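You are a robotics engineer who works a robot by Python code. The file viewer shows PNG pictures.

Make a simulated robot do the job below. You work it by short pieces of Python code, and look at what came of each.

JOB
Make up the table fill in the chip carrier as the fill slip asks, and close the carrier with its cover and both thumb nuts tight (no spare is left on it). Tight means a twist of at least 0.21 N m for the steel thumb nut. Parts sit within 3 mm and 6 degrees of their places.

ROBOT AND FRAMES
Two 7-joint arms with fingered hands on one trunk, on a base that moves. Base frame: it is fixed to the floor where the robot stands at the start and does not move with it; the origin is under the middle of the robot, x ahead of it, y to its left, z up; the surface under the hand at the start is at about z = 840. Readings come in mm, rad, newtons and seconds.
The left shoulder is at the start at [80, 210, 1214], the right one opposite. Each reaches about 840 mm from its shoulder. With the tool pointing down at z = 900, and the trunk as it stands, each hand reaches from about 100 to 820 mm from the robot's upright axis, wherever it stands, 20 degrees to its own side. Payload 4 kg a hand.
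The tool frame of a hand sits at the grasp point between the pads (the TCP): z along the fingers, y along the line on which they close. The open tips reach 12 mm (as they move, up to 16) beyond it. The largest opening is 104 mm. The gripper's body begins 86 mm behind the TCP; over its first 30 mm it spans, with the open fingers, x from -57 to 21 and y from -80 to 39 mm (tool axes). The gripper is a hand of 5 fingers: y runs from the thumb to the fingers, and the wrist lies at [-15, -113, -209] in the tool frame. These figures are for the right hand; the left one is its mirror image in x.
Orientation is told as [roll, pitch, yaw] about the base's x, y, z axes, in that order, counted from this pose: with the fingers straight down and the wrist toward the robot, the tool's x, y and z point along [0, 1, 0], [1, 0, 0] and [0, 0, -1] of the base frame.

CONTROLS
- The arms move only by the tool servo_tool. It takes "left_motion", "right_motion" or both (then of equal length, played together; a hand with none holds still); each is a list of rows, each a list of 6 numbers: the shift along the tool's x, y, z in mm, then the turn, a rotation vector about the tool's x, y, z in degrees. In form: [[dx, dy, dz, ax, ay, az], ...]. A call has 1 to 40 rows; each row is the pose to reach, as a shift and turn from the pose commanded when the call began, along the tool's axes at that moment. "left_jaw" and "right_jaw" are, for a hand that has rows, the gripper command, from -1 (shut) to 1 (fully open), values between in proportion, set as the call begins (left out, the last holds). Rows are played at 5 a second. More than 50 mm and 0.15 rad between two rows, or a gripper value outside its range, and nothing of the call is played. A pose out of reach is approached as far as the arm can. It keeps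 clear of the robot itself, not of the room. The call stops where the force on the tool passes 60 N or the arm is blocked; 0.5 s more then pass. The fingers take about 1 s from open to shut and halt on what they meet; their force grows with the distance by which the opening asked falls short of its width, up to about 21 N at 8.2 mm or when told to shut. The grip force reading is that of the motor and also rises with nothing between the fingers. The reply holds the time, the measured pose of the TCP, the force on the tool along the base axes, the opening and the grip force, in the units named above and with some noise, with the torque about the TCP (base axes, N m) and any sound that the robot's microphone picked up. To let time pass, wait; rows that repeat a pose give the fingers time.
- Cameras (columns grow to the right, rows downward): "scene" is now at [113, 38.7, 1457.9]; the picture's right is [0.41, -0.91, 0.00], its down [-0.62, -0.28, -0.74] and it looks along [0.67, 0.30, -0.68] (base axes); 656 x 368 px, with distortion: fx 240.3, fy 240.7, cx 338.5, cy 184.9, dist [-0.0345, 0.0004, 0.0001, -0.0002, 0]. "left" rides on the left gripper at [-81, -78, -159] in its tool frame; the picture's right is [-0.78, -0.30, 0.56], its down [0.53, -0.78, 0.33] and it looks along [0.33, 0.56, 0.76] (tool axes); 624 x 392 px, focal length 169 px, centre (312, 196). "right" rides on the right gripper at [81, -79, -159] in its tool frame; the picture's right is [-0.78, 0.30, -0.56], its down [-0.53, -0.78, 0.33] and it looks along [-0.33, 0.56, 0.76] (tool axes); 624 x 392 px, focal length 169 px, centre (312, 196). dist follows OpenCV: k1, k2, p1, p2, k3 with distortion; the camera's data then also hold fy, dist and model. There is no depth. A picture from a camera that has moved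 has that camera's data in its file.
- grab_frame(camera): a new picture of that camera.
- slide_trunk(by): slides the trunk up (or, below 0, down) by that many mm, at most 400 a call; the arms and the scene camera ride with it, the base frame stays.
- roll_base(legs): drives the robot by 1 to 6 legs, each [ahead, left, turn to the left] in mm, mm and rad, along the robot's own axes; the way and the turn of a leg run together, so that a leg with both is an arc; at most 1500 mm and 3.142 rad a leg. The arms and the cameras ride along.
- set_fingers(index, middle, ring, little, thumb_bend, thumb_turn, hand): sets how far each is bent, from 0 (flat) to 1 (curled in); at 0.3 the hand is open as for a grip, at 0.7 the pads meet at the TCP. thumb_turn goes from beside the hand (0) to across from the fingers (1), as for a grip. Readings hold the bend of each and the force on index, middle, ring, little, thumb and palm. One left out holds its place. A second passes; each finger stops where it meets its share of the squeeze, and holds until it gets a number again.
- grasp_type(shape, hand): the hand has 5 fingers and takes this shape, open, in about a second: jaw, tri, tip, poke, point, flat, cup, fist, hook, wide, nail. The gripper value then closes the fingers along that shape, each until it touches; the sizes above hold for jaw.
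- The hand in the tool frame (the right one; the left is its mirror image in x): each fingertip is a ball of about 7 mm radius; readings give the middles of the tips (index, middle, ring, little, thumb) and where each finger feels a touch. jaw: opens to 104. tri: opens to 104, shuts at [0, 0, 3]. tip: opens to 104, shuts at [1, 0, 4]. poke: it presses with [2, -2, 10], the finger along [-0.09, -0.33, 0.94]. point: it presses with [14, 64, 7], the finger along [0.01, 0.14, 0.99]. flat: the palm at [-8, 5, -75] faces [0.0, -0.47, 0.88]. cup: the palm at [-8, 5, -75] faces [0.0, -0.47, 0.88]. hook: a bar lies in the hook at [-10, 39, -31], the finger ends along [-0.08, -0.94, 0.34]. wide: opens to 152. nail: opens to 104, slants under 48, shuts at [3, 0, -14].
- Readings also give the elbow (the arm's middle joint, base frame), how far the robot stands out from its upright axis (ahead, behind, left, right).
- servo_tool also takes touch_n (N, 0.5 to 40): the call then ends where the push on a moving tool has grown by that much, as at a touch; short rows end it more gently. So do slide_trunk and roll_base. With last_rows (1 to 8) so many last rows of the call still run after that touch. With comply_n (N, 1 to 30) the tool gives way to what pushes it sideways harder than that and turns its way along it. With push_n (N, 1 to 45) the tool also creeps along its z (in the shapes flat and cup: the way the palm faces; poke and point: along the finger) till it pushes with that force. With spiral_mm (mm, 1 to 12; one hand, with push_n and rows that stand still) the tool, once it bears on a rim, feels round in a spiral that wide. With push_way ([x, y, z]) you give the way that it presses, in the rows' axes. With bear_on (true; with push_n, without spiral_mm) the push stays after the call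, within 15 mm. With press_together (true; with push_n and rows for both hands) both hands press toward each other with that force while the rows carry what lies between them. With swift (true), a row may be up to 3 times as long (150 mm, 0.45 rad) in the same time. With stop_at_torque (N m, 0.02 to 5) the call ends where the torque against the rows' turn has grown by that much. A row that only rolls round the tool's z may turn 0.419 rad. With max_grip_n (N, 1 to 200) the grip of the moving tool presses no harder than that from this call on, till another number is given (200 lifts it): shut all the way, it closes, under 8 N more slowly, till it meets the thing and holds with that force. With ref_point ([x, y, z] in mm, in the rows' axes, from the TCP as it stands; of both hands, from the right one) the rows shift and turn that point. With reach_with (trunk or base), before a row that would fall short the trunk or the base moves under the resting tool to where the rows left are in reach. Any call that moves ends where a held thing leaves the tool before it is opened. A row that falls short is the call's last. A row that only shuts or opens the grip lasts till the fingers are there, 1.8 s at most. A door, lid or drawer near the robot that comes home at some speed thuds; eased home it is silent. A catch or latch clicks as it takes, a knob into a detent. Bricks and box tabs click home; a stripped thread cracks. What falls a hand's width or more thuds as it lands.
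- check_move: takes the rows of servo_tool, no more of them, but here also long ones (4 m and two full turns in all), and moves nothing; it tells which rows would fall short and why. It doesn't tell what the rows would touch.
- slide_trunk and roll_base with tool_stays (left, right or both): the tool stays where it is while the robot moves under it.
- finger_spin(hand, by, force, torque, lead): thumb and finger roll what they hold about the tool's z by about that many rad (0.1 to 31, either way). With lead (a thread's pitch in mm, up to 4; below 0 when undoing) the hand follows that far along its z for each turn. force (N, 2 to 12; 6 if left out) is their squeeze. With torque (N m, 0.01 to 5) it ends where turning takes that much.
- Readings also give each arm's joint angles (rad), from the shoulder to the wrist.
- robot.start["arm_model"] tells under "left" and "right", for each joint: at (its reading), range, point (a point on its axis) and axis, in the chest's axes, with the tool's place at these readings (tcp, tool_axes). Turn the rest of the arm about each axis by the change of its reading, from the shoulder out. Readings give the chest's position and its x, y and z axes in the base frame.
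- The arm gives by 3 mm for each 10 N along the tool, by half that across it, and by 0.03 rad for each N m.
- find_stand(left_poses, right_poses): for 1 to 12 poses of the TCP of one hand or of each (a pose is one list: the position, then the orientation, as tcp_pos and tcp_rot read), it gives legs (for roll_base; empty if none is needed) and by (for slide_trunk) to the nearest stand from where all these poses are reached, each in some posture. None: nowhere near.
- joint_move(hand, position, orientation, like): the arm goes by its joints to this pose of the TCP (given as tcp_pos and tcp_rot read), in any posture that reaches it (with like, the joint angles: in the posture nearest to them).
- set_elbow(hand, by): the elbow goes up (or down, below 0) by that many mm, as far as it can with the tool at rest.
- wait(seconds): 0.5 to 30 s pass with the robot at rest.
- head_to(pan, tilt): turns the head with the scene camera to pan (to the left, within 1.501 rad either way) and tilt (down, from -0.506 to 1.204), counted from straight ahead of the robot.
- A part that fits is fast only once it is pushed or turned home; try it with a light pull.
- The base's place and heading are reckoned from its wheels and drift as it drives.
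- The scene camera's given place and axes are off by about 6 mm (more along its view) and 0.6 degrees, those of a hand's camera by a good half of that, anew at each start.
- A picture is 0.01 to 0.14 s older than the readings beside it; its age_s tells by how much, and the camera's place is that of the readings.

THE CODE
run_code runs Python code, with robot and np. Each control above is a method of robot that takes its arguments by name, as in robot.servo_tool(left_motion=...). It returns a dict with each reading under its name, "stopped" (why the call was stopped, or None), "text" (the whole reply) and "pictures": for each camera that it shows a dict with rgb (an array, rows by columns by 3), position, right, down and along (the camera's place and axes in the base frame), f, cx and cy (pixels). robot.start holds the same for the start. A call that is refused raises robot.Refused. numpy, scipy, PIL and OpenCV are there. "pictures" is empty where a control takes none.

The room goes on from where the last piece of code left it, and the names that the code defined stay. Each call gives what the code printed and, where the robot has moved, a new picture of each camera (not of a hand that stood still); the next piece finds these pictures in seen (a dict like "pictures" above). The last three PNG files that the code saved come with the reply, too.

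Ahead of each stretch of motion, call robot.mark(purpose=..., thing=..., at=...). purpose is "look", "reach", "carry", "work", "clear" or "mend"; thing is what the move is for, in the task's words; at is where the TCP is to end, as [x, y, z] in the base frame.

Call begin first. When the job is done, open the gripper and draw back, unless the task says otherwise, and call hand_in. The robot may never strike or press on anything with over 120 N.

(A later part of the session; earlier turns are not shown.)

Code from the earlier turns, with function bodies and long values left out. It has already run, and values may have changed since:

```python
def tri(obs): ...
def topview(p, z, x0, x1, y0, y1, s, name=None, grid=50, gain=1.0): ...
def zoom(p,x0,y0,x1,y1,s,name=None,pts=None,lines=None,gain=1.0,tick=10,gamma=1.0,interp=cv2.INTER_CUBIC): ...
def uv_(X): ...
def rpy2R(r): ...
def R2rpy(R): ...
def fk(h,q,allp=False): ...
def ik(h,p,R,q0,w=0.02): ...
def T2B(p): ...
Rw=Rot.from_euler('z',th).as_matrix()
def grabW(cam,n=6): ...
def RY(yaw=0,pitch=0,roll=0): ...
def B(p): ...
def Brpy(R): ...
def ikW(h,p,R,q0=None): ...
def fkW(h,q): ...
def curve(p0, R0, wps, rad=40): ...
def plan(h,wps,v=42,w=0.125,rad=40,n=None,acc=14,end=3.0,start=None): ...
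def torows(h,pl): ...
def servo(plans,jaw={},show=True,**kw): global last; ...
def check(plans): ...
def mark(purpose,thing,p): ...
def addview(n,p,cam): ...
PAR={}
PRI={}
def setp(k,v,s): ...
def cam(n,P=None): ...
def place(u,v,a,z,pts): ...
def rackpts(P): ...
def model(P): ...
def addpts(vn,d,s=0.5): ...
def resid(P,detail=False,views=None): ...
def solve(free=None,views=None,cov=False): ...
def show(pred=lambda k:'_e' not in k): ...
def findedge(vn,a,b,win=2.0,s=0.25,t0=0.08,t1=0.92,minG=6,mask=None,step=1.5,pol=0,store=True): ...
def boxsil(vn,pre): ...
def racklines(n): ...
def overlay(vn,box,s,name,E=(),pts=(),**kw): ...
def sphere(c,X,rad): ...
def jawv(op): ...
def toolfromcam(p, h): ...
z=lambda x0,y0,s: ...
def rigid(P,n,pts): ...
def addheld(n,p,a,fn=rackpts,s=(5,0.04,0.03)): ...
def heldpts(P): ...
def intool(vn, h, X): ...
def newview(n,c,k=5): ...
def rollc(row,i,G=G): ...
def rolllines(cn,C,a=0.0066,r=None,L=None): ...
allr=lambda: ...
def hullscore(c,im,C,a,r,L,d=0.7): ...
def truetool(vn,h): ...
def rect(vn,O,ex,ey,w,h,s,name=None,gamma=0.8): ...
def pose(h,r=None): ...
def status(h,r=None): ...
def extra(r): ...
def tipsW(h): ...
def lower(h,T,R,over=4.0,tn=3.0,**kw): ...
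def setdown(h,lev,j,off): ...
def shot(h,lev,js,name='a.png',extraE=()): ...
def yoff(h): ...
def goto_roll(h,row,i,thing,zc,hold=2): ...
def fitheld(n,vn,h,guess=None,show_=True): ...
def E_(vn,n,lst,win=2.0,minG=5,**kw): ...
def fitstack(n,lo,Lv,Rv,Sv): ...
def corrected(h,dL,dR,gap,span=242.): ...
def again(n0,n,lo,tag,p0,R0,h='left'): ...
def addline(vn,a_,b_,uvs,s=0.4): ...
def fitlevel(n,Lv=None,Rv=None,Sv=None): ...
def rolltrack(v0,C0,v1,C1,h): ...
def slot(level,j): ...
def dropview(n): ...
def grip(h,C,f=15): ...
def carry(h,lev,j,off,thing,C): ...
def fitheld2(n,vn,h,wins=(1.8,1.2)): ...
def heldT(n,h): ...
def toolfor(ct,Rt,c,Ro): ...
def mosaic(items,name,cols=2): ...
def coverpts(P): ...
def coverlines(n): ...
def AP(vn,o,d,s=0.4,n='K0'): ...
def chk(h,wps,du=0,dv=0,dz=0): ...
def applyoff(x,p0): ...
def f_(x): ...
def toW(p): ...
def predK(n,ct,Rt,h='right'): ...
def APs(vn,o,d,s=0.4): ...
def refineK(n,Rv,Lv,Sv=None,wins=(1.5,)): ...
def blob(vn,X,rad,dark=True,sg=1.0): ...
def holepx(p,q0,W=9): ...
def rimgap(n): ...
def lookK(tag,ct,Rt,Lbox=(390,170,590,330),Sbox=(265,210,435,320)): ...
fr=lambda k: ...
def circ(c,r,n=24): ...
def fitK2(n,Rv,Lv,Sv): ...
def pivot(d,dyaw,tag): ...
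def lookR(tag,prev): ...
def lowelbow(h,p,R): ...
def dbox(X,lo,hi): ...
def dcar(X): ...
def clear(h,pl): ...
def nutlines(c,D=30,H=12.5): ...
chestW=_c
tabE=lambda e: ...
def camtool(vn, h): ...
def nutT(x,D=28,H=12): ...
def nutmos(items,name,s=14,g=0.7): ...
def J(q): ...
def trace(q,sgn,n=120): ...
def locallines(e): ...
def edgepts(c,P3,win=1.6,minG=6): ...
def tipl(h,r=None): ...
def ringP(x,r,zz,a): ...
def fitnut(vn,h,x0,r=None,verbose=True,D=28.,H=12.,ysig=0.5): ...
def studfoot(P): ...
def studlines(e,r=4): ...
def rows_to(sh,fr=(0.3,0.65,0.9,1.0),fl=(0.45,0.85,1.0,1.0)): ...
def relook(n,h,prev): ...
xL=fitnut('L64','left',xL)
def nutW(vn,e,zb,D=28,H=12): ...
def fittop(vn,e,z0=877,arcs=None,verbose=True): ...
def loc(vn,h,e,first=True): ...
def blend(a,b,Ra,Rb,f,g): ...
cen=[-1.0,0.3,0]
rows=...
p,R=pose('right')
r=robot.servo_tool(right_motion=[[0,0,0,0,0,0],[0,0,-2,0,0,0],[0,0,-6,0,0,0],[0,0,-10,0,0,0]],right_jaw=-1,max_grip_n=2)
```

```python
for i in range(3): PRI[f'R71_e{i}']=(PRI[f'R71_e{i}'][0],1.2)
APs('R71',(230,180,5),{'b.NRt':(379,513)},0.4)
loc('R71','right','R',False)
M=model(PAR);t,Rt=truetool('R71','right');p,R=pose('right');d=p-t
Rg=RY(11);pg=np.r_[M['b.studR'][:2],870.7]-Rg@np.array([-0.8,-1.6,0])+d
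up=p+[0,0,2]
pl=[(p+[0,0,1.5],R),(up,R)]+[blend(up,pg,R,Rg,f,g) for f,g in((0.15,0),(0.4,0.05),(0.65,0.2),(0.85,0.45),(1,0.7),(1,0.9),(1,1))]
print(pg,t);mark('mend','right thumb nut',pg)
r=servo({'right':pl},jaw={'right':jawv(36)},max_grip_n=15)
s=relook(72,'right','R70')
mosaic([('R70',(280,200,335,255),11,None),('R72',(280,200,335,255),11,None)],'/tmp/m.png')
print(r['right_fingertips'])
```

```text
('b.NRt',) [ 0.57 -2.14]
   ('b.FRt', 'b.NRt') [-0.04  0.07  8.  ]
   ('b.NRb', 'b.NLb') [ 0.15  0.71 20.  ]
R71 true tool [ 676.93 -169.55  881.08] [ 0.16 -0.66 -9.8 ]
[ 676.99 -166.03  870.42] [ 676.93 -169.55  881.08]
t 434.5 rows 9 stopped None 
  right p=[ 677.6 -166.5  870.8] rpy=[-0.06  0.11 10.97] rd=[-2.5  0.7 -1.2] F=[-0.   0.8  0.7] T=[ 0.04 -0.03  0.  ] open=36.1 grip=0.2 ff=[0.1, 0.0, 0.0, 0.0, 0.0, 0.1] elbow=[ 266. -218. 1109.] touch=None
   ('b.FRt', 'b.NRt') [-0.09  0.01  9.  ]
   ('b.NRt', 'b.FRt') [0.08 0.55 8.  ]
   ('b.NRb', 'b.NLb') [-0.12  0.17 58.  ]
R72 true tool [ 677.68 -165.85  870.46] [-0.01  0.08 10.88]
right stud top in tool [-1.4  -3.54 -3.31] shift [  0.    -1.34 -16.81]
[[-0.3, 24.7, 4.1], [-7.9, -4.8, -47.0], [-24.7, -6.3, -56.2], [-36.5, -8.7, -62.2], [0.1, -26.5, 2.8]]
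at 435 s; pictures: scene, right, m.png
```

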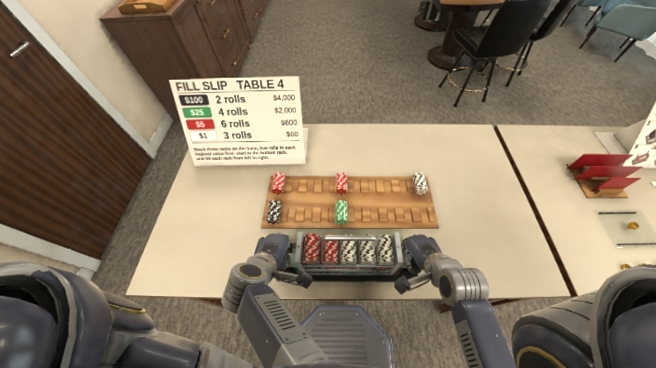

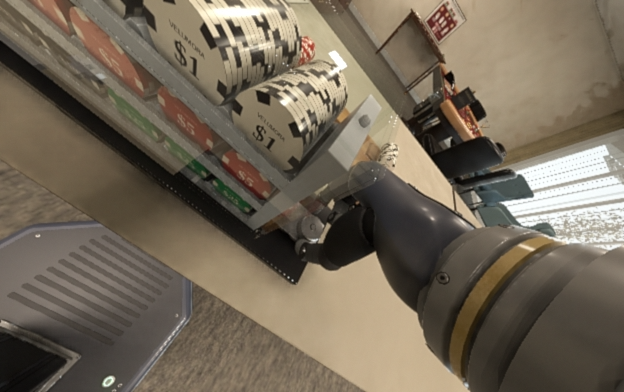

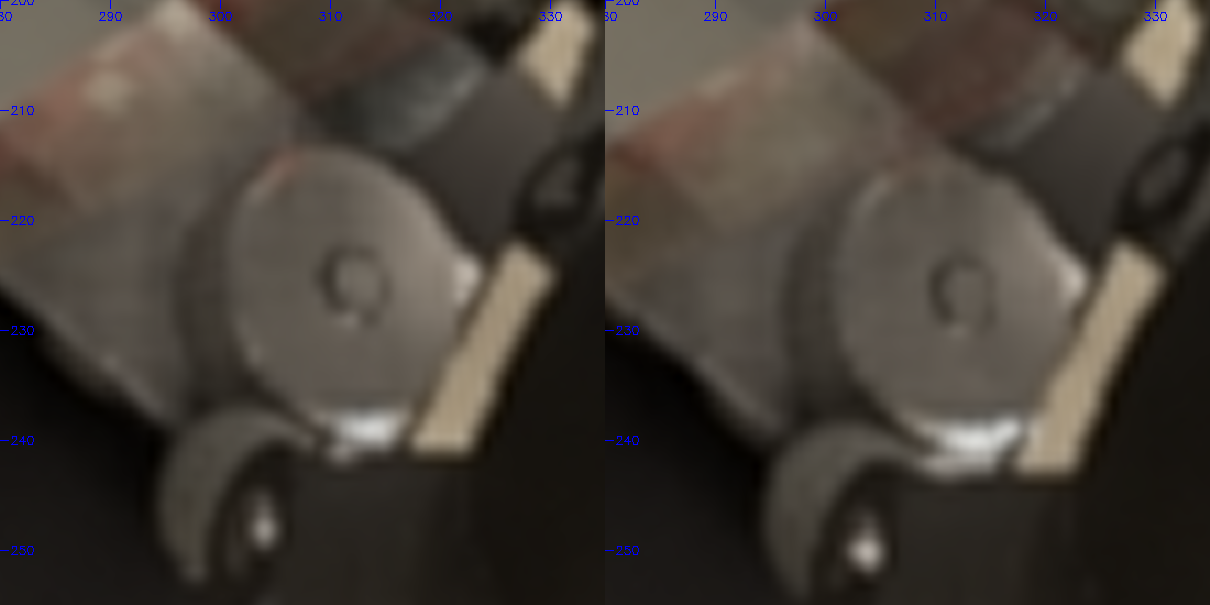

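```python
p,R=pose('right');mark('work','right thumb nut',p)
r=robot.servo_tool(right_motion=[[-0.5,-1.6,0,0,0,0]]*4,right_jaw=-1,max_grip_n=15);last=r
print(r['clock'],r['stopped'],extra(r));print(status('right'));print(r['right_fingertips'])
if r['right_opening']>15:
    rows=[[0,0,0,0,0,2.0*(i+1)] for i in range(9)]
    r=robot.servo_tool(right_motion=rows,ref_point=[-0.8,-1.0,0],stop_at_torque=0.27);r1=r
    if r['stopped'] and 'torque' in r['stopped']:
        robot.mark(purpose='clear',thing='right thumb nut',at=list(r['right_tcp_pos']))
        r=robot.servo_tool(right_motion=[[0,0,0,0,0,0]],right_jaw=jawv(36))
    last=r
    print(r1['clock'],r1['stopped'],'T',(Rw.T@np.array(r1['right_ft_torque'])).round(2),'F',(Rw.T@np.array(r1['right_wrist_force'])).round(1),'yaw',np.degrees(r1['right_tcp_rot'][2]-0.24).round(1),r1['right_finger forces'],r1['right_fingertips'],r1['right_touch'],extra(r1))
    print(status('right'))
```

```text
435.8 None 
right p=[ 676.4 -164.9  871.3] rpy=[ 0.02  0.12 11.08] rd=[-3.2 -0.5 -1.2] F=[ 0.9  1.8 -0.6] T=[-0.03 -0.03  0.01] open=24.4 grip=13.5 ff=[13.3, 0.0, 0.0, 0.0, 12.0, 0.0] elbow=[ 267. -223. 1111.] touch=[[-1.0, 13.6, 4.1], None, None, None, [-0.6, -14.8, 3.6]]
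[[-0.4, 18.0, 4.3], [-7.8, -4.0, -51.5], [-25.0, -7.3, -60.0], [-34.4, -8.1, -65.8], [-0.3, -19.7, 2.2]]
437.9 None T [-0.   -0.02  0.19] F [1.4 1.3 0.3] yaw -6.7 [15.1, 0.0, 0.0, 0.0, 14.1, 0.0] [[1.3, 17.8, 3.5], [-7.6, -2.9, -59.6], [-24.8, -3.5, -65.5], [-36.4, -4.7, -71.1], [-2.7, -20.3, 2.4]] [[1.0, 14.5, 3.4], None, None, None, [-2.1, -14.6, 2.8]] 
right p=[ 676.9 -167.5  872.2] rpy=[-0.06  0.19 -6.85] rd=[-3.2  1.1 -1. ] F=[1.4 1.3 0.3] T=[-0.   -0.02  0.19] open=22.2 grip=14.9 ff=[15.1, 0.0, 0.0, 0.0, 14.1, 0.0] elbow=[ 259. -169. 1109.] touch=[[1.0, 14.5, 3.4], None, None, None, [-2.1, -14.6, 2.8]]
at 438 s; pictures: scene, right
```

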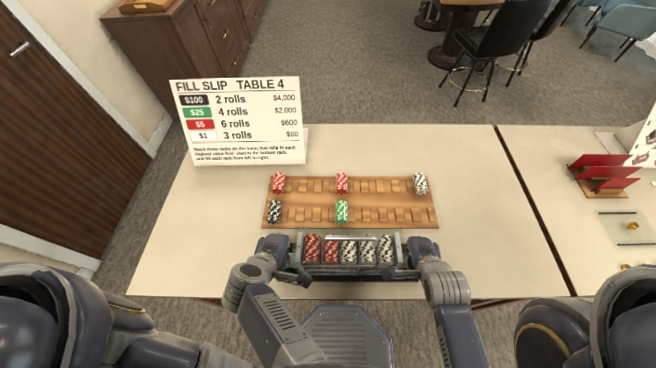

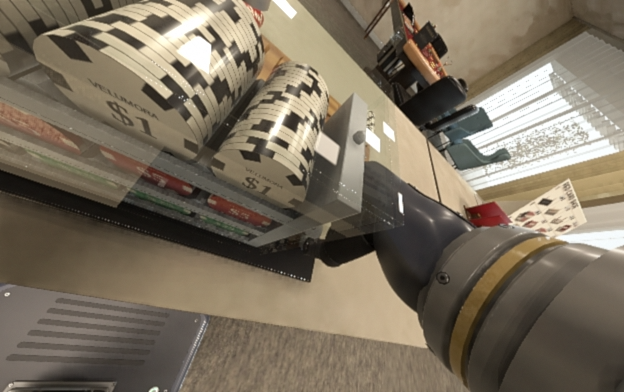

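```python
def rep(h,r):
    print(r['clock'],r['stopped'],'T',(Rw.T@np.array(r[h+'_ft_torque'])).round(2),'F',(Rw.T@np.array(r[h+'_wrist_force'])).round(1),'yaw',np.degrees(r[h+'_tcp_rot'][2]-0.24).round(1),'grip',r[h+'_grip_force'],'ff',r[h+'_finger forces'][0],r[h+'_finger forces'][4],'tips',r[h+'_fingertips'][0],r[h+'_fingertips'][4],'touch',r[h+'_touch'] and (r[h+'_touch'][0],r[h+'_touch'][4]),extra(r))
p,R=pose('right');mark('work','right thumb nut',p)
for k in range(2):
    r=robot.servo_tool(right_motion=[[0,0,0,0,0,2.4]],ref_point=[-0.8,-0.3,0]);last=r;rep('right',r)
    if r['right_ft_torque'][2]>0.3 or r['right_opening']<19: break
```

```text
438.4 None T [ 0.02 -0.04  0.25] F [ 1.9 -0.6 -0.3] yaw -8.8 grip 15.1 ff 15.9 14.6 tips [1.3, 17.8, 3.5] [-2.7, -20.3, 2.4] touch ([0.1, 13.7, 3.8], [-1.6, -15.2, 2.9]) 
439.1 None T [-0.01 -0.01  0.26] F [ 1.9 -1.1 -0.3] yaw -11.1 grip 15.3 ff 16.2 15.0 tips [1.3, 17.8, 3.5] [-2.4, -19.7, 2.8] touch ([1.3, 14.8, 3.3], [-2.7, -14.9, 2.5])
at 439 s; pictures: scene, right
```

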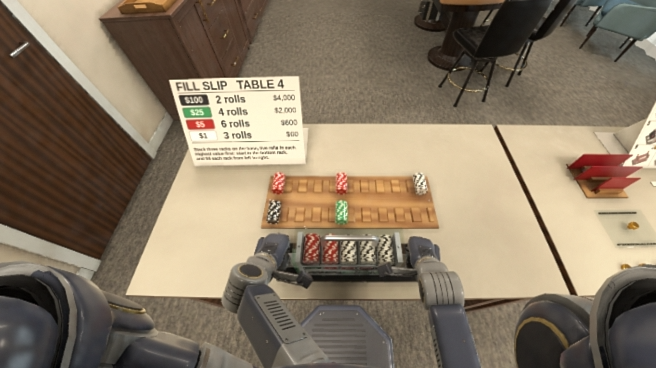

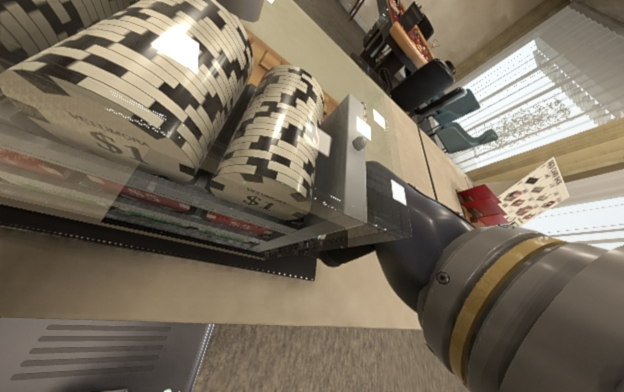

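```python
r=robot.servo_tool(right_motion=[[0,0,0,0,0,2.4]],ref_point=[-0.8,-0.3,0]);last=r;rep('right',r)
if r['right_ft_torque'][2]>0.245:
    p,R=pose('right')
    pg=np.array([610.,-270,985]);Rg=RY(5)
    pl=[(p,R),(p+[0,0,1.5],R)]+plan('right',[(p+[-2,-4,24],RY(-6),12),(p+[-20,-50,70],RY(0),30),(pg,Rg)],start=(p+[0,0,1.5],R))
    c=clear('right',pl);print(len(pl),c.min(0).round(0),c[:6,4:6].round(0).tolist());print(check({'right':pl})[:60])
    mark('clear','right thumb nut',pg)
    r=servo({'right':pl},jaw={'right':jawv(42)})
```

```text
439.9 None T [ 0.01 -0.01  0.  ] F [3.4 4.4 1.2] yaw -13.8 grip 14.5 ff 11.9 9.8 tips [-0.3, 16.9, 4.6] [10.4, -13.7, 1.2] touch ([-0.7, 13.3, 4.5], [5.8, -10.2, 0.9])
at 440 s; pictures: scene, right
```

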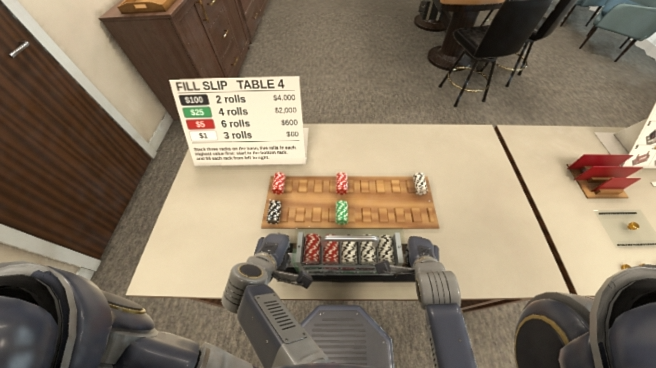

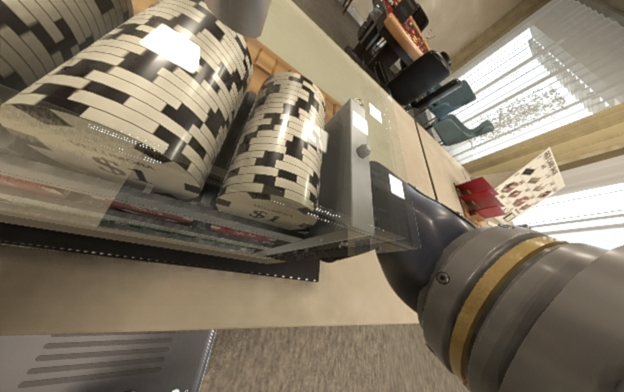

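```python
p,R=pose('right')
pg=np.array([610.,-275,985]);Rg=RY(5)
pl=[(p,R),(p+[0,0,1.5],R)]+plan('right',[(p+[-3,-5,24],RY(-8),12),(p+[-20,-50,70],RY(0),30),(pg,Rg)],start=(p+[0,0,1.5],R))
c=clear('right',pl);print(len(pl),c.min(0).round(0),c[:6,4:6].round(0).tolist());print(check({'right':pl})[:60])
mark('clear','right thumb nut',pg)
r=servo({'right':pl},jaw={'right':jawv(44)})
s=relook(73,'left','L64');xL=fitnut('L73','left',xL);print(status('left'))
newview('R73','right',6);newview('S73','scene',6)
mosaic([('L64',(290,205,340,255),12,None),('L73',(290,205,340,255),12,dict(lines=locallines('L')[:6]+studlines('L')))],'/tmp/m.png')
mosaic([('S73',(370,220,450,290),10,None)],'/tmp/m2.png',1)
```

```text
10 [179. 179.  61.  51.   2.  -2. 193.] [[2.0, -2.0], [2.0, -0.0], [4.0, 7.0], [12.0, 25.0], [39.0, 54.0], [67.0, 85.0]]
every row is in reach
right fingertips at the last pose, as 
t 443.9 rows 10 stopped None 
  right p=[ 608.2 -278.7  986.2] rpy=[-0.29  0.2   4.28] rd=[-3.5  0.4 -0.4] F=[-0.8 -0.1  0.1] T=[ 0.    0.02 -0.02] open=43.7 grip=0.0 ff=[0.0, 0.0, 0.0, 0.1, 0.0, 0.0] elbow=[ 205. -212. 1174.] touch=None
   ('b.FLt', 'b.NLt') [-0.3   0.04  8.  ]
   ('b.NLt', 'b.FLt') [-0.59  0.44  5.  ]
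   ('b.NLb', 'b.NRb') [ 0.04  0.46 50.  ]
L73 true tool [671.68 180.66 887.54] [ 0.25 -0.4  -2.77]
left stud top in tool [ 1.86 -0.1  13.78] shift [-0.14  0.7   2.38]
L73 centre [ 1.96 -1.24  4.13] tilt deg [ 0.5 -2.8] hole r 4.05 sd [0.68 0.61 1.14] [2.3 1.6] yc -0.6500000000000004 cost 3.7 bottom [ 1.66 -1.29 10.12]
left p=[672.4 180.6 887.7] rpy=[ 0.29 -0.39 -2.92] rd=[-2.3 -1.7 -0.8] F=[ 0.4 -0.7 -0.1] T=[-0.02  0.01 -0.01] open=21.5 grip=8.2 ff=[7.3, 0.0, 0.0, 0.0, 7.3, 0.1] elbow=[ 366.  -13. 1198.] touch=[[0.7, 13.9, 3.5], None, None, None, [1.4, -15.1, 3.0]]
at 444 s; pictures: scene, right, m.png, m2.png
```

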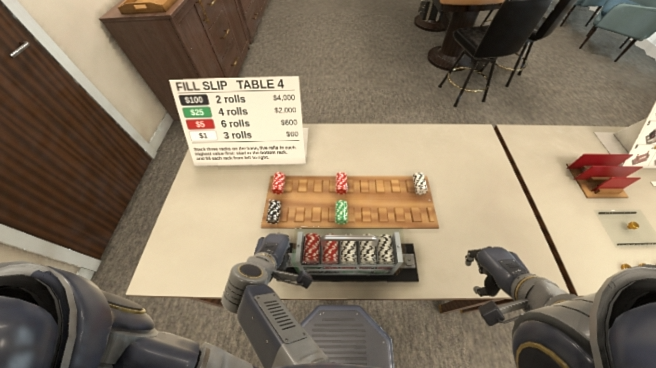

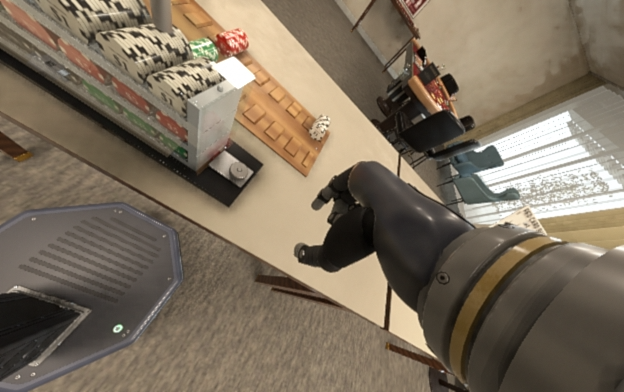

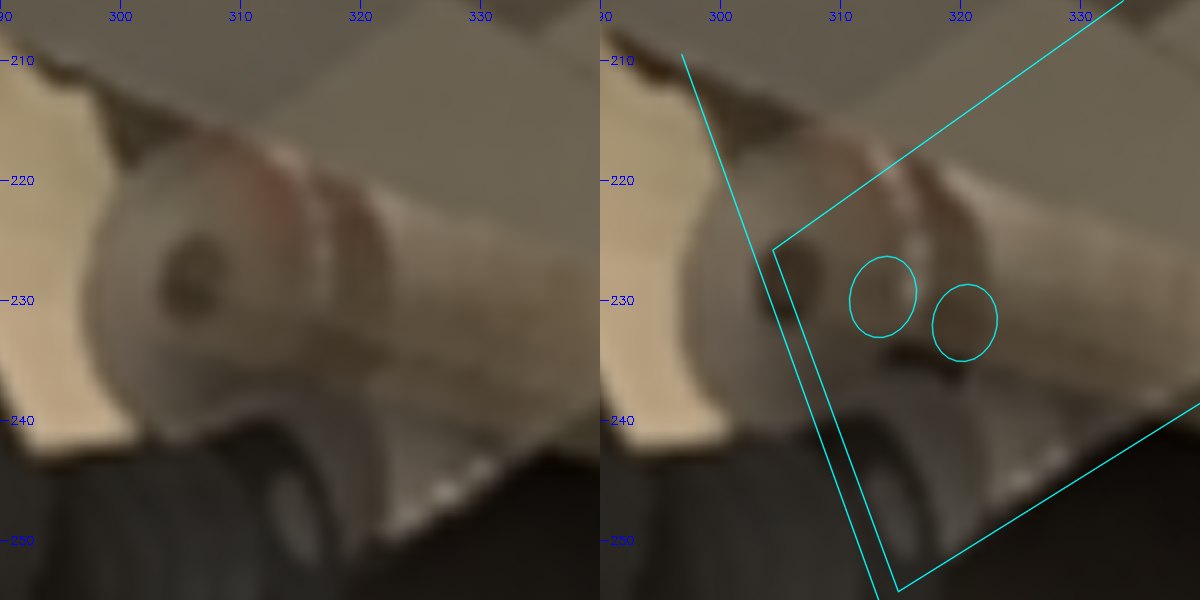

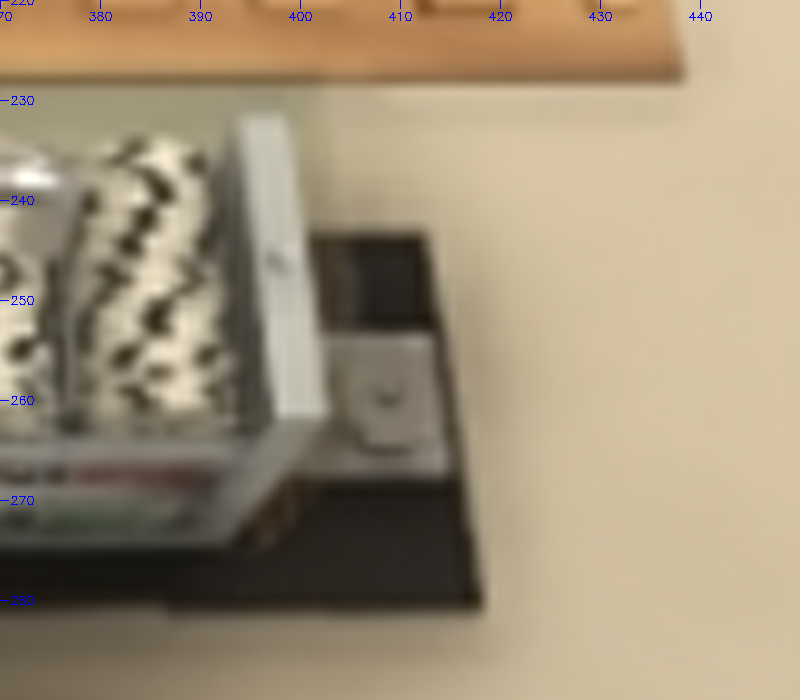

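```python
p,R=pose('left');mark('carry','left thumb nut',p+R@np.array([0,0.9,11]))
rows=[[0,0.9,0.8+0.9*i,0,0,0] for i in range(15)]
r=robot.servo_tool(left_motion=rows,touch_n=2.0);last=r
print(r['stopped'],extra(r));print(status('left'))
relook(74,'left','L73');xL=fitnut('L74','left',xL);x=fittop('L74','L',878)
mosaic([('L73',(290,205,340,255),12,dict(gain=1.4)),('L74',(290,205,340,255),12,dict(gain=1.4)),('L74',(290,205,340,255),12,dict(gain=1.4,lines=locallines('L')[:6]+studlines('L')))],'/tmp/m.png')
```

```text
stopped in row 13 (left hand): the force on the tool changed by as much as was asked; the commanded pose now lies on the row's line, as far along as the tool got 
left p=[674.5 180.7 877.5] rpy=[ 0.26 -0.29 -3.01] rd=[-3.  -2.3  0. ] F=[ 0.3 -1.6 -3.1] T=[-0.03 -0.02  0.  ] open=21.4 grip=8.4 ff=[7.6, 0.0, 0.0, 0.1, 7.4, 0.1] elbow=[ 367.   -8. 1194.] touch=[[0.3, 15.3, 4.1], None, None, None, [1.7, -14.2, 3.4]]
   ('b.FLt', 'b.NLt') [-0.09  0.05  9.  ]
   ('b.NLt', 'b.FLt') [-0.46  0.59  4.  ]
   ('b.NLb', 'b.NRb') [-0.12  0.48 59.  ]
L74 true tool [672.74 180.12 876.74] [ 0.18 -0.25 -2.83]
left stud top in tool [ 2.39 -1.1   2.97] shift [ 0.39 -0.3  -8.43]
L74 centre [ 3.21 -0.59  6.19] tilt deg [4.2 1. ] hole r 4.11 sd [0.58 0.47 0.93] [2.5 1.7] yc -0.6500000000000004 cost 7.8 bottom [ 3.32 -1.03 12.17]
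L74 nut top z 877.33 xy off [-0.03 -0.05]
at 447 s; pictures: scene, left, m.png
```

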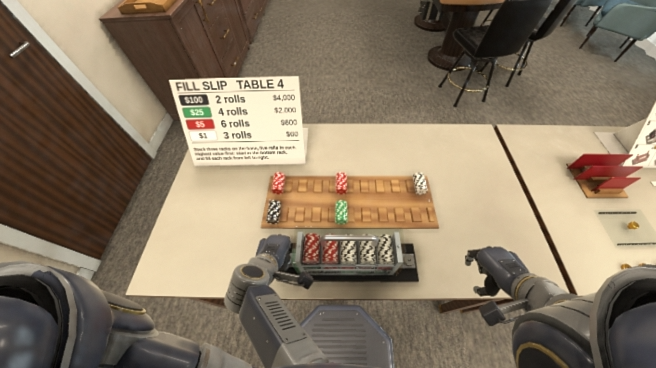

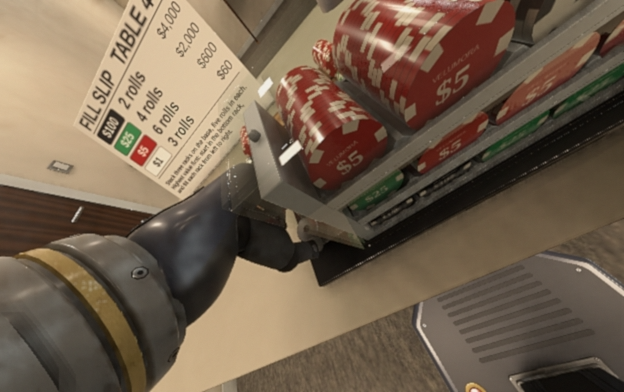

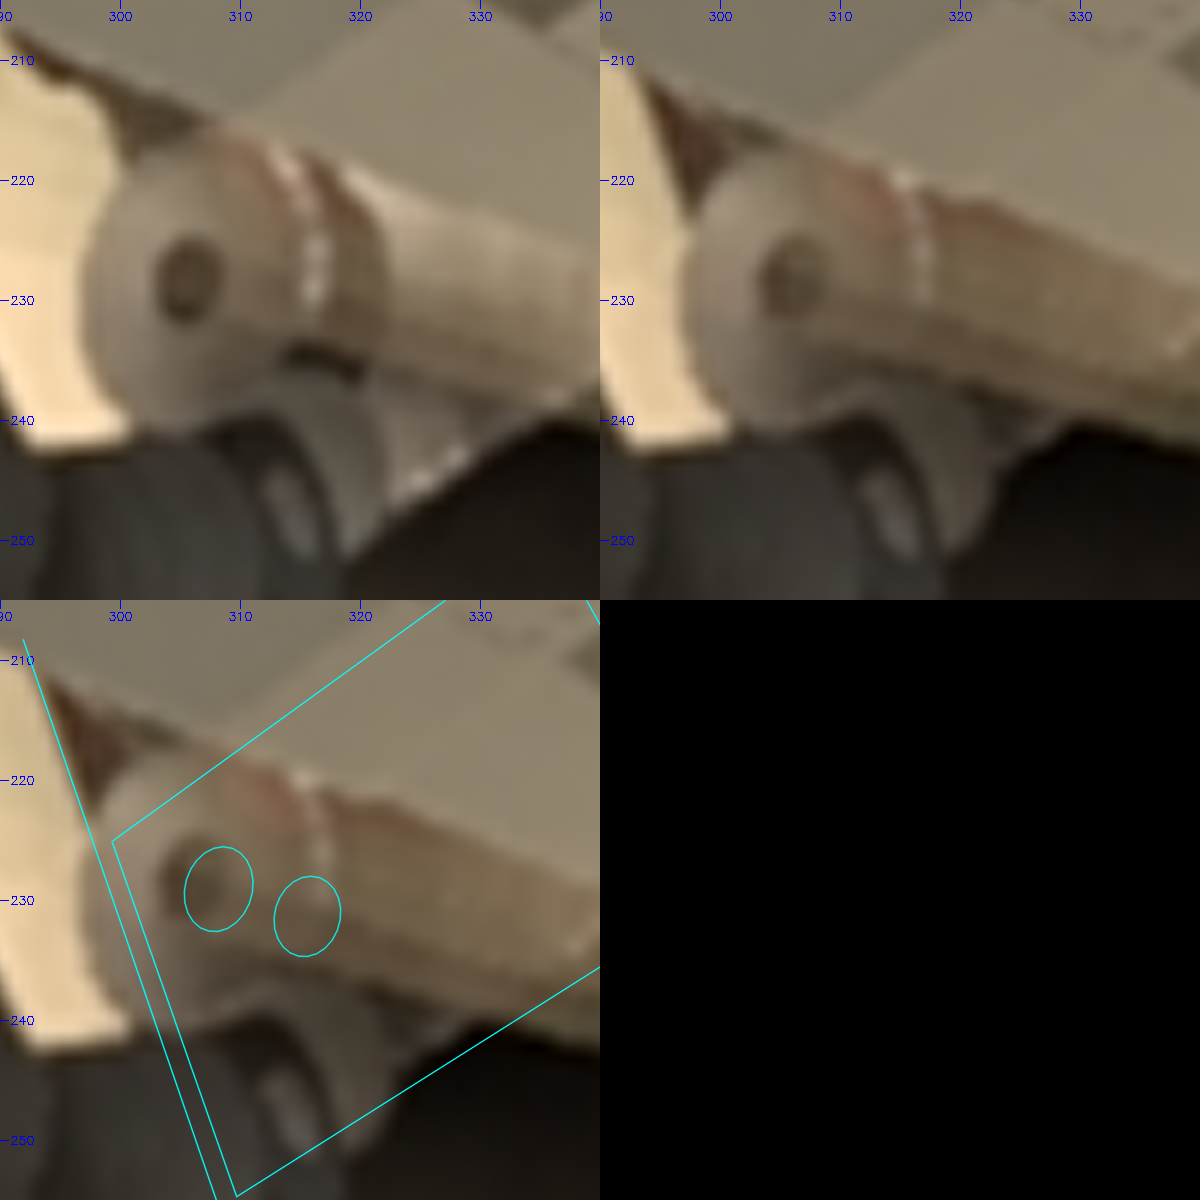

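```python
p,R=pose('left');mark('work','left thumb nut',p+np.array([0,0,-5.5]))
r=robot.finger_spin(hand='left',by=21.0,force=8,lead=1.8,torque=0.07);last=r
print(r['clock'],r['stopped'],extra(r));print(status('left'));print(r['left_fingertips'],r['left_tcp_pos'])
relook(75,'left','L74');x=fittop('L75','L',872)
mosaic([('L74',(285,205,335,255),12,dict(gain=1.4)),('L75',(285,205,335,255),12,dict(gain=1.4)),('L75',(285,205,335,255),12,dict(gain=1.4,lines=locallines('L')[:6]+studlines('L')[1:]+nutW('L75','L',x[2]-12)))],'/tmp/m.png')
```

```text
502.4 the twist at the wrist rose to the torque asked for fingers rolled: 18.256 | strokes: 28
left p=[672.9 181.1 872.2] rpy=[ 0.21 -0.29 -2.96] rd=[-2.2 -2.6 -1. ] F=[-0.5  0.   1. ] T=[-0.01 -0.01  0.  ] open=28.1 grip=0.0 ff=[0.0, 0.0, 0.0, 0.0, 0.0, 0.1] elbow=[ 368.   -6. 1192.] touch=None
[[-6.7, 22.1, 5.0], [8.6, -3.5, -51.3], [24.4, -4.9, -59.2], [37.9, -7.2, -65.0], [8.1, -22.2, 3.0]] [609.0, 332.8, 871.2]
   ('b.FLt', 'b.NLt') [-0.18  0.03  9.  ]
   ('b.NLt', 'b.FLt') [-0.27  0.46  8.  ]
   ('b.NLb', 'b.NRb') [ 0.01  0.85 40.  ]
L75 true tool [670.87 180.79 871.62] [ 0.14 -0.24 -2.82]
left stud top in tool [ 1.83  0.82 -2.14] shift [ -0.17   1.62 -13.54]
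L75 nut top z 872.35 xy off [-1.16  0.05]
at 502 s; pictures: scene, left, m.png
```

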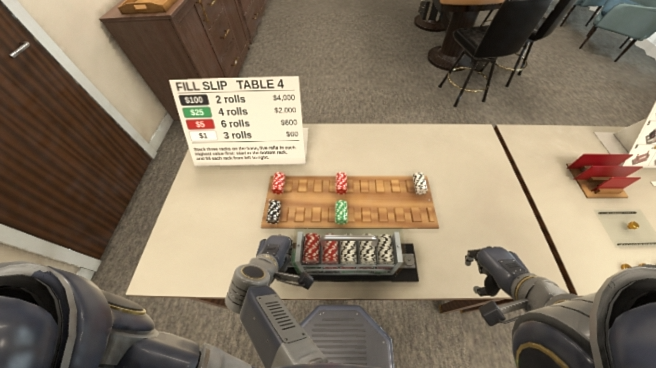

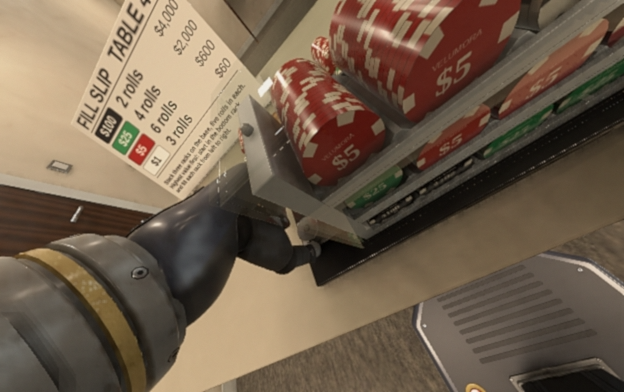

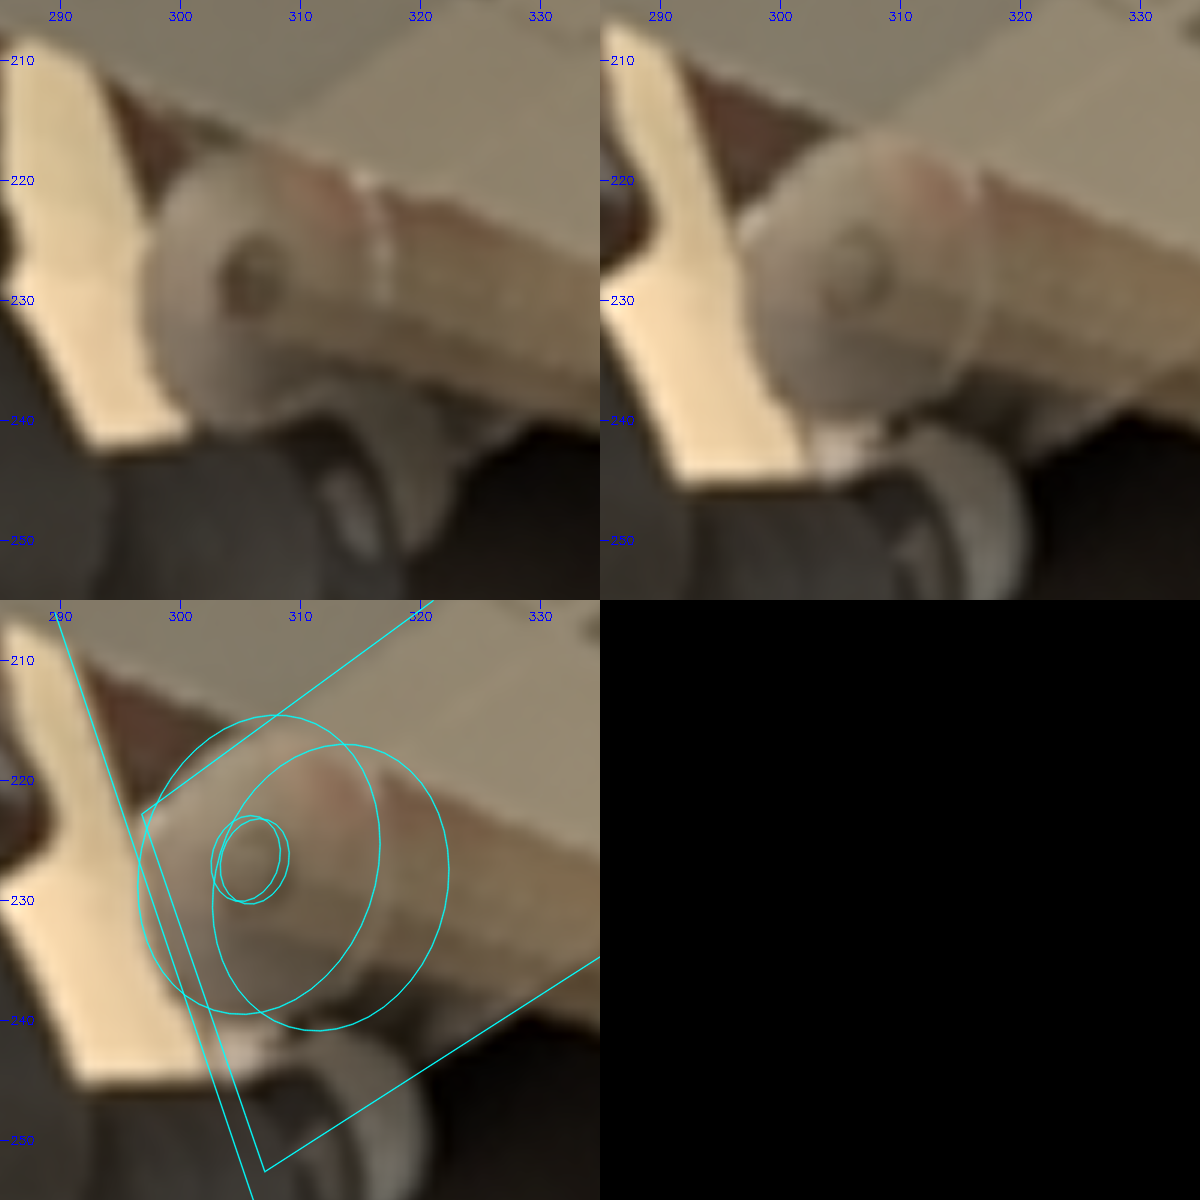

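```python
p,R=pose('left');mark('work','left thumb nut',p+np.array([0.4,1.1,-0.8]))
print(clear('left',[(p+[0,1,-1],RY(a)) for a in(5,-3,-20)]).round(0)[:,4:6])
rows=[[1.1*f,0.4*f,0.8*f,0,0,-8*f] for f in(0.3,0.75,1.0)]
r=robot.servo_tool(left_motion=rows,left_jaw=jawv(33),max_grip_n=15);last=r;rep('left',r);print(status('left'))
s=relook(76,'left','L74')
mosaic([('L76',(270,190,370,300),8,dict(gain=1.4,lines=locallines('L')[:6]+studlines('L')[1:]))],'/tmp/m.png',1)
```

```text
[[12.  8.]
 [14. 16.]
 [ 0. 33.]]
Traceback (most recent call last):
  File "code160", line 4, in <module>
    r=robot.servo_tool(left_motion=rows,left_jaw=jawv(33),max_grip_n=15);last=r;rep('left',r);print(status('left'))
                                                                                ~~~^^^^^^^^^^
  File "code155", line 2, in rep
    print(r['clock'],r['stopped'],'T',(Rw.T@np.array(r[h+'_ft_torque'])).round(2),'F',(Rw.T@np.array(r[h+'_wrist_force'])).round(1),'yaw',np.degrees(r[h+'_tcp_rot'][2]-0.24).round(1),'grip',r[h+'_grip_force'],'ff',r[h+'_finger forces'][0],r[h+'_finger forces'][4],'tips',r[h+'_fingertips'][0],r[h+'_fingertips'][4],'touch',r[h+'_touch'] and (r[h+'_touch'][0],r[h+'_touch'][4]),extra(r))
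                                                                                                                                                                                                                                                                                                                                   ~^^^^^^^^^^^^
KeyError: 'left_touch'
at 503 s; pictures: scene, left
```

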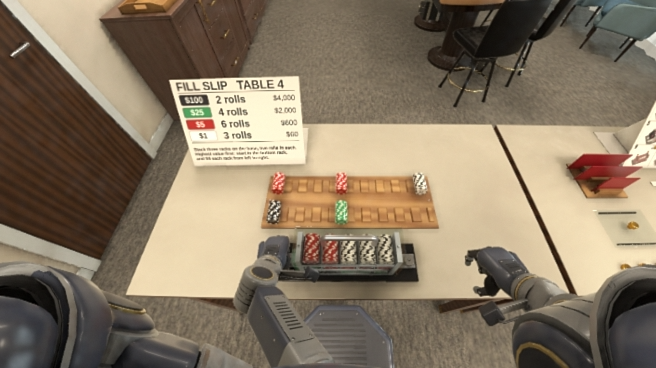

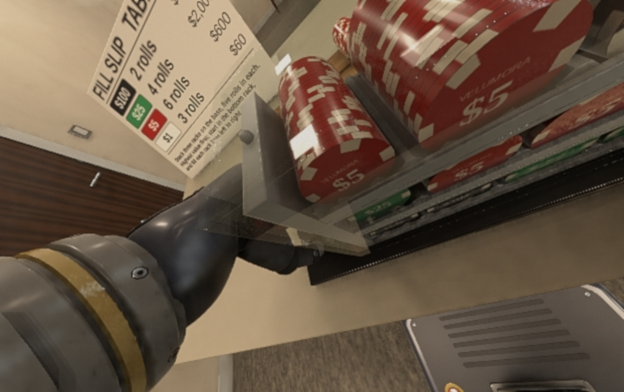

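```python
def rep(h,r):
    tc=r.get(h+'_touch')
    print(r['clock'],r['stopped'],'T',(Rw.T@np.array(r[h+'_ft_torque'])).round(2),'F',(Rw.T@np.array(r[h+'_wrist_force'])).round(1),'yaw',np.degrees(r[h+'_tcp_rot'][2]-0.24).round(1),'open',r[h+'_opening'],'grip',r[h+'_grip_force'],'ff',r[h+'_finger forces'][0],r[h+'_finger forces'][4],'tips',r[h+'_fingertips'][0],r[h+'_fingertips'][4],'touch',tc and (tc[0],tc[4]),extra(r))
rep('left',last);print(status('left'));print(last.get("left joints allow a turn about the tool's z of"))
s=relook(76,'left','L74')
print(robot.check_move(left_motion=[[0,0,0,0,0,5*i] for i in range(1,6)])['text'][:100])
mosaic([('L76',(270,190,370,300),8,dict(gain=1.4,lines=locallines('L')[:6]+studlines('L')[1:]))],'/tmp/m.png',1)
```

```text
503.5 None T [ 0.04 -0.02 -0.01] F [ 0.  -0.2  0.2] yaw 5.0 open 32.4 grip 0.1 ff 0.0 0.0 tips [-0.5, 23.9, 3.6] [0.3, -24.7, 3.3] touch None 
left p=[673.1 179.6 871.9] rpy=[ 0.2  -0.1   4.87] rd=[-2.3 -1.1 -1.5] F=[ 0.  -0.2  0.2] T=[ 0.04 -0.02 -0.01] open=32.4 grip=0.1 ff=[0.0, 0.0, 0.0, 0.0, 0.0, 0.0] elbow=[ 366.  -16. 1206.] touch=None
[0.0, -0.175]
   ('b.NLb', 'b.NRb') [ 0.03  0.49 41.  ]
L76 true tool [672.41 178.84 871.24] [ 0.11 -0.1   5.06]
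left stud top in tool [ 3.78 -0.3  -2.52] shift [  1.78   0.5  -13.92]
every row is in reach
left fingertips at the last pose, as now bent (base frame): [[633.0, 332.0, 86
at 503 s; pictures: scene, m.png
```

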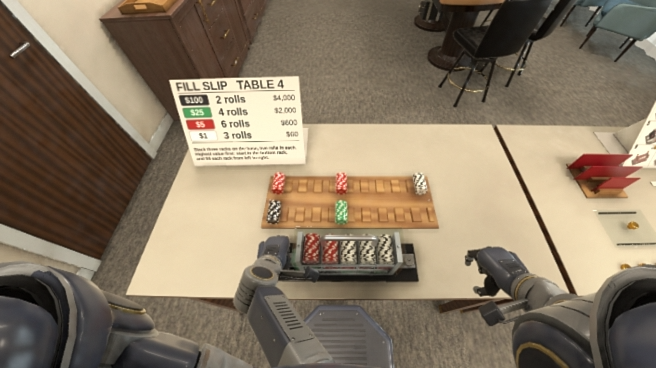

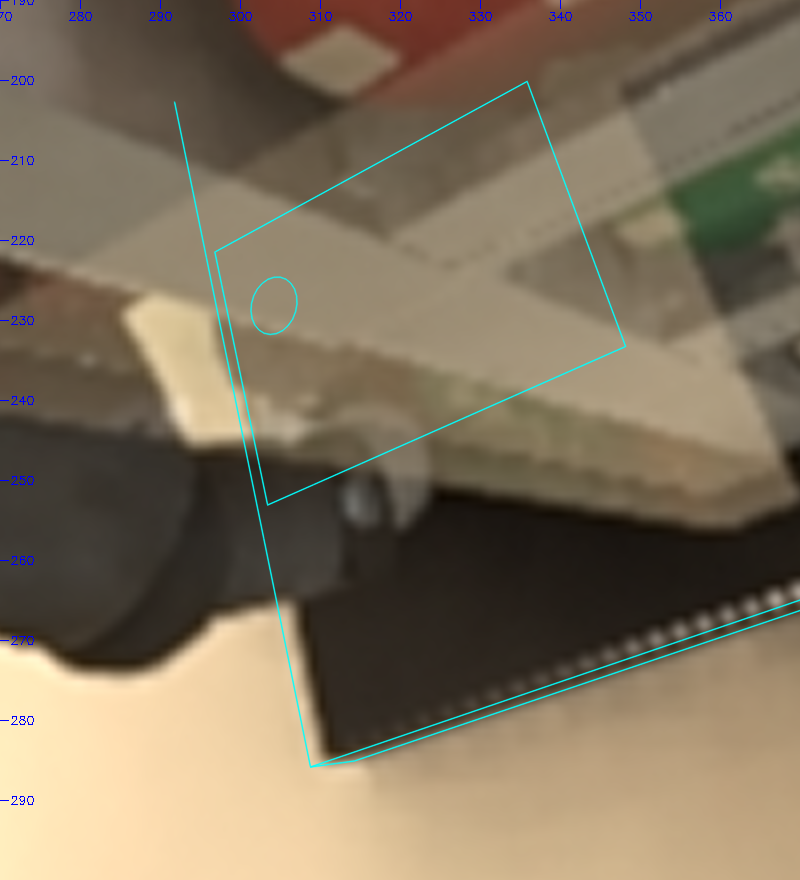

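```python
for i in range(3): PRI[f'L76_e{i}']=(PRI[f'L76_e{i}'][0],1.2)
loc('L76','left','L',True);M=model(PAR)
s=intool('L76','left',M['b.studL']);print(s)
mosaic([('L76',(270,190,370,300),8,dict(gain=1.4,lines=locallines('L')[:6]+studlines('L')[1:]))],'/tmp/m.png',1)
sh=np.clip(s[:2]-[0.8,-0.6],-2,2);tz=truetool('L76','left')[0][2];dz=float(np.clip(tz-870.7,0,1));print(sh,dz)
if np.abs(s[:2]).max()<3:
    p,R=pose('left');mark('work','left thumb nut',p)
    r=robot.servo_tool(left_motion=[[float(sh[0]),float(sh[1]),dz,0,0,0]]*4,left_jaw=-1,max_grip_n=15);last=r;rep('left',r)
    tc=r.get('left_touch')
    if r['left_opening']>18 and tc and tc[0] and tc[4]:
        rows=[[0,0,0,0,0,a] for a in(3,6,9,12,14.5,17,19,21,22.5,24)]
        r=robot.servo_tool(left_motion=rows,ref_point=[0.8,-0.3,0],stop_at_torque=0.27);last=r;rep('left',r);print(status('left'))
```

```text
('b.FLt', 'b.NLt') [-0.04  0.04  9.  ]
   ('b.NLb', 'b.NRb') [-0.03  0.61 57.  ]
L76 true tool [672.79 180.42 872.29] [ 0.13 -0.08  5.13]
[ 2.24 -0.82 -1.48]
[ 1.44 -0.22] 1.0
504.8 None T [-0.01 -0.14 -0.01] F [ 0.5 -0.5  0.8] yaw 4.8 open 22.5 grip 14.9 ff 16.5 14.3 tips [0.5, 17.9, 4.3] [0.5, -19.4, 2.8] touch ([-1.4, 17.1, 7.6], [0.5, -15.3, 3.6]) 
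505.4 stopped in row 1 (left hand): the arm was blocked (forearm on the robot's body); the commanded pose is now the measured one T [ 0.03 -0.09 -0.02] F [ 0.3 -1.3  1. ] yaw 4.9 open 22.9 grip 14.6 ff 17.5 14.6 tips [0.5, 17.9, 4.3] [0.5, -19.4, 2.8] touch ([0.8, 14.3, 6.4], [-0.1, -14.8, 3.2]) the left forearm leant on something, up to 18 N | stops so far: 1
left p=[673.  182.7 870.5] rpy=[ 0.31 -0.48  5.  ] rd=[-1.7 -1.5 -0.8] F=[ 0.3 -1.3  1. ] T=[ 0.03 -0.09 -0.02] open=22.9 grip=14.6 ff=[17.5, 0.0, 0.0, 0.0, 14.6, 0.0] elbow=[ 369.  -15. 1203.] touch=[[0.8, 14.3, 6.4], None, None, None, [-0.1, -14.8, 3.2]]
at 505 s; pictures: scene, left, m.png
```

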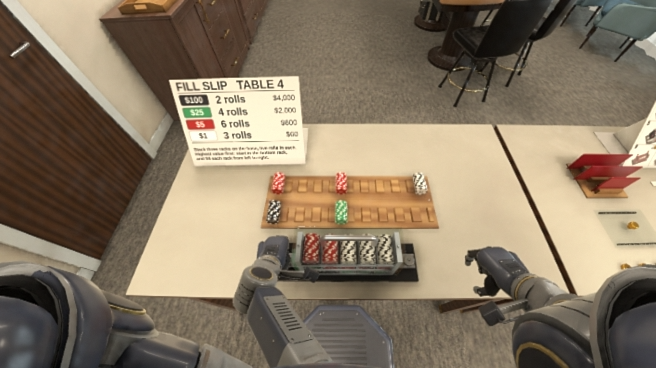

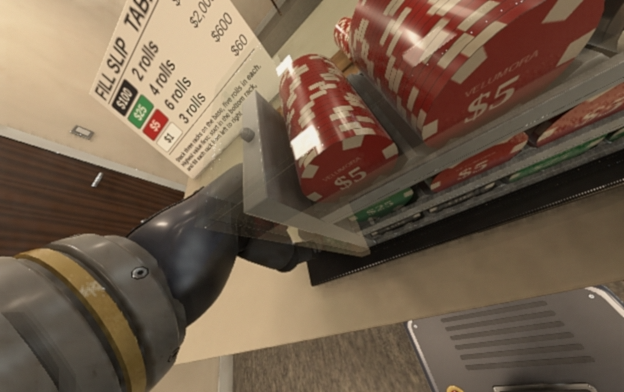

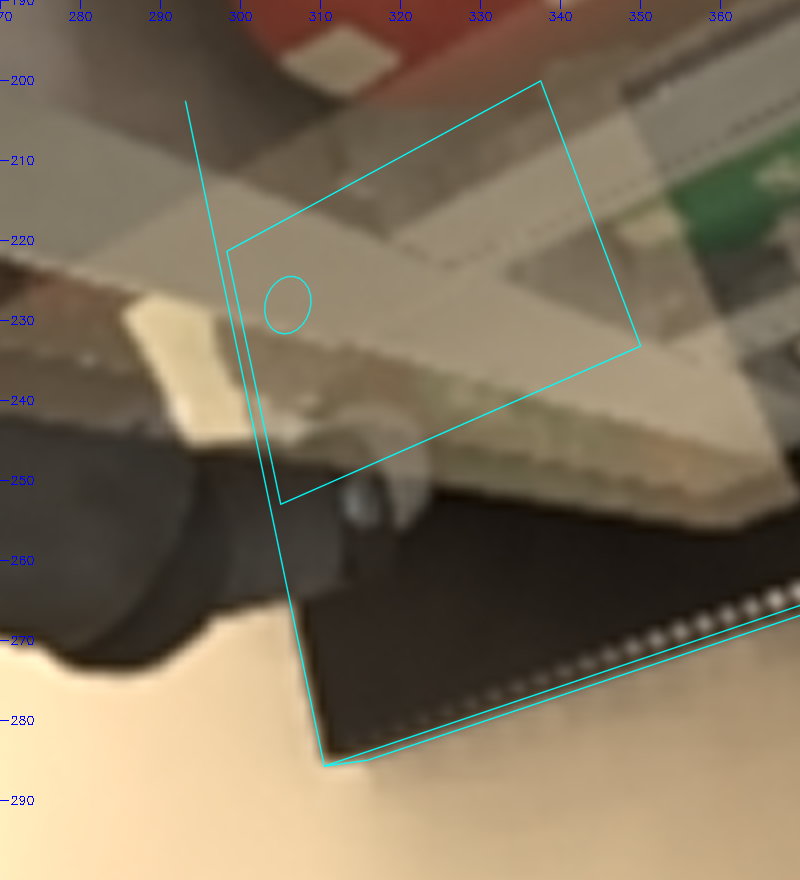

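```python
p,R=pose('left');mark('mend','left thumb nut',p+[0,0,17])
r=robot.servo_tool(left_motion=[[0,0,-1,0,0,0],[0,0,-6,0,0,0],[0,0,-13,0,0,0],[0,0,-17,0,0,0]],left_jaw=jawv(38));last=r;rep('left',r);print(status('left'))
# where would the elbow pass for a retreat d?
c,A=chestW();pp,RR=pose('left')
w=pp+RR@np.array([15,-113.5,-209])
for d in(100,130,160,190):
    sh=c+[77.3-d,212,0];ax=w-sh;L=np.linalg.norm(ax);ax/=L;rad=np.sqrt(300.6**2-L*L/4)
    e1=np.array([0,0,-1.])+ax*ax[2];e1/=np.linalg.norm(e1);e2=np.cross(ax,e1)
    print(d,[((sh+w)/2+rad*(np.cos(a)*e1+np.sin(a)*e2)-(c-[d,0,0])).round(0).tolist() for a in np.radians([-80,-50,-25,0,25,50,80])])
print(np.array(last['left_elbow'])@Rw-c)
```

```text
506.4 stopped in row 3 (left hand): the arm was blocked (forearm on the robot's body); the commanded pose is now the measured one T [ 0.    0.02 -0.03] F [ 0.4 -1.  -0.8] yaw 4.9 open 35.2 grip 0.0 ff 0.0 0.0 tips [0.0, 24.8, 4.6] [0.4, -26.9, 3.1] touch None the left forearm leant on something, up to 20 N | stops so far: 2
left p=[674.5 182.6 872.3] rpy=[ 0.22 -0.34  4.95] rd=[-2.8 -1.3 -1.6] F=[ 0.4 -1.  -0.8] T=[ 0.    0.02 -0.03] open=35.2 grip=0.0 ff=[0.0, 0.0, 0.0, 0.0, 0.0, 0.0] elbow=[ 366.  -13. 1204.] touch=None
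100 [[84.0, -45.0, -157.0], [11.0, 32.0, -231.0], [-15.0, 128.0, -273.0], [-5.0, 234.0, -288.0], [40.0, 331.0, -273.0], [111.0, 401.0, -231.0], [212.0, 430.0, -157.0]]
130 [[111.0, -42.0, -158.0], [42.0, 29.0, -236.0], [16.0, 121.0, -280.0], [23.0, 225.0, -295.0], [63.0, 321.0, -280.0], [127.0, 391.0, -236.0], [220.0, 424.0, -158.0]]
160 [[136.0, -37.0, -159.0], [72.0, 29.0, -239.0], [46.0, 117.0, -284.0], [52.0, 217.0, -299.0], [87.0, 311.0, -284.0], [145.0, 382.0, -239.0], [230.0, 417.0, -159.0]]
190 [[159.0, -30.0, -159.0], [101.0, 32.0, -239.0], [77.0, 115.0, -284.0], [81.0, 211.0, -301.0], [112.0, 303.0, -284.0], [164.0, 372.0, -239.0], [241.0, 408.0, -159.0]]
[  -9.34  -43.63 -134.8 ]
at 506 s; pictures: scene, left
```

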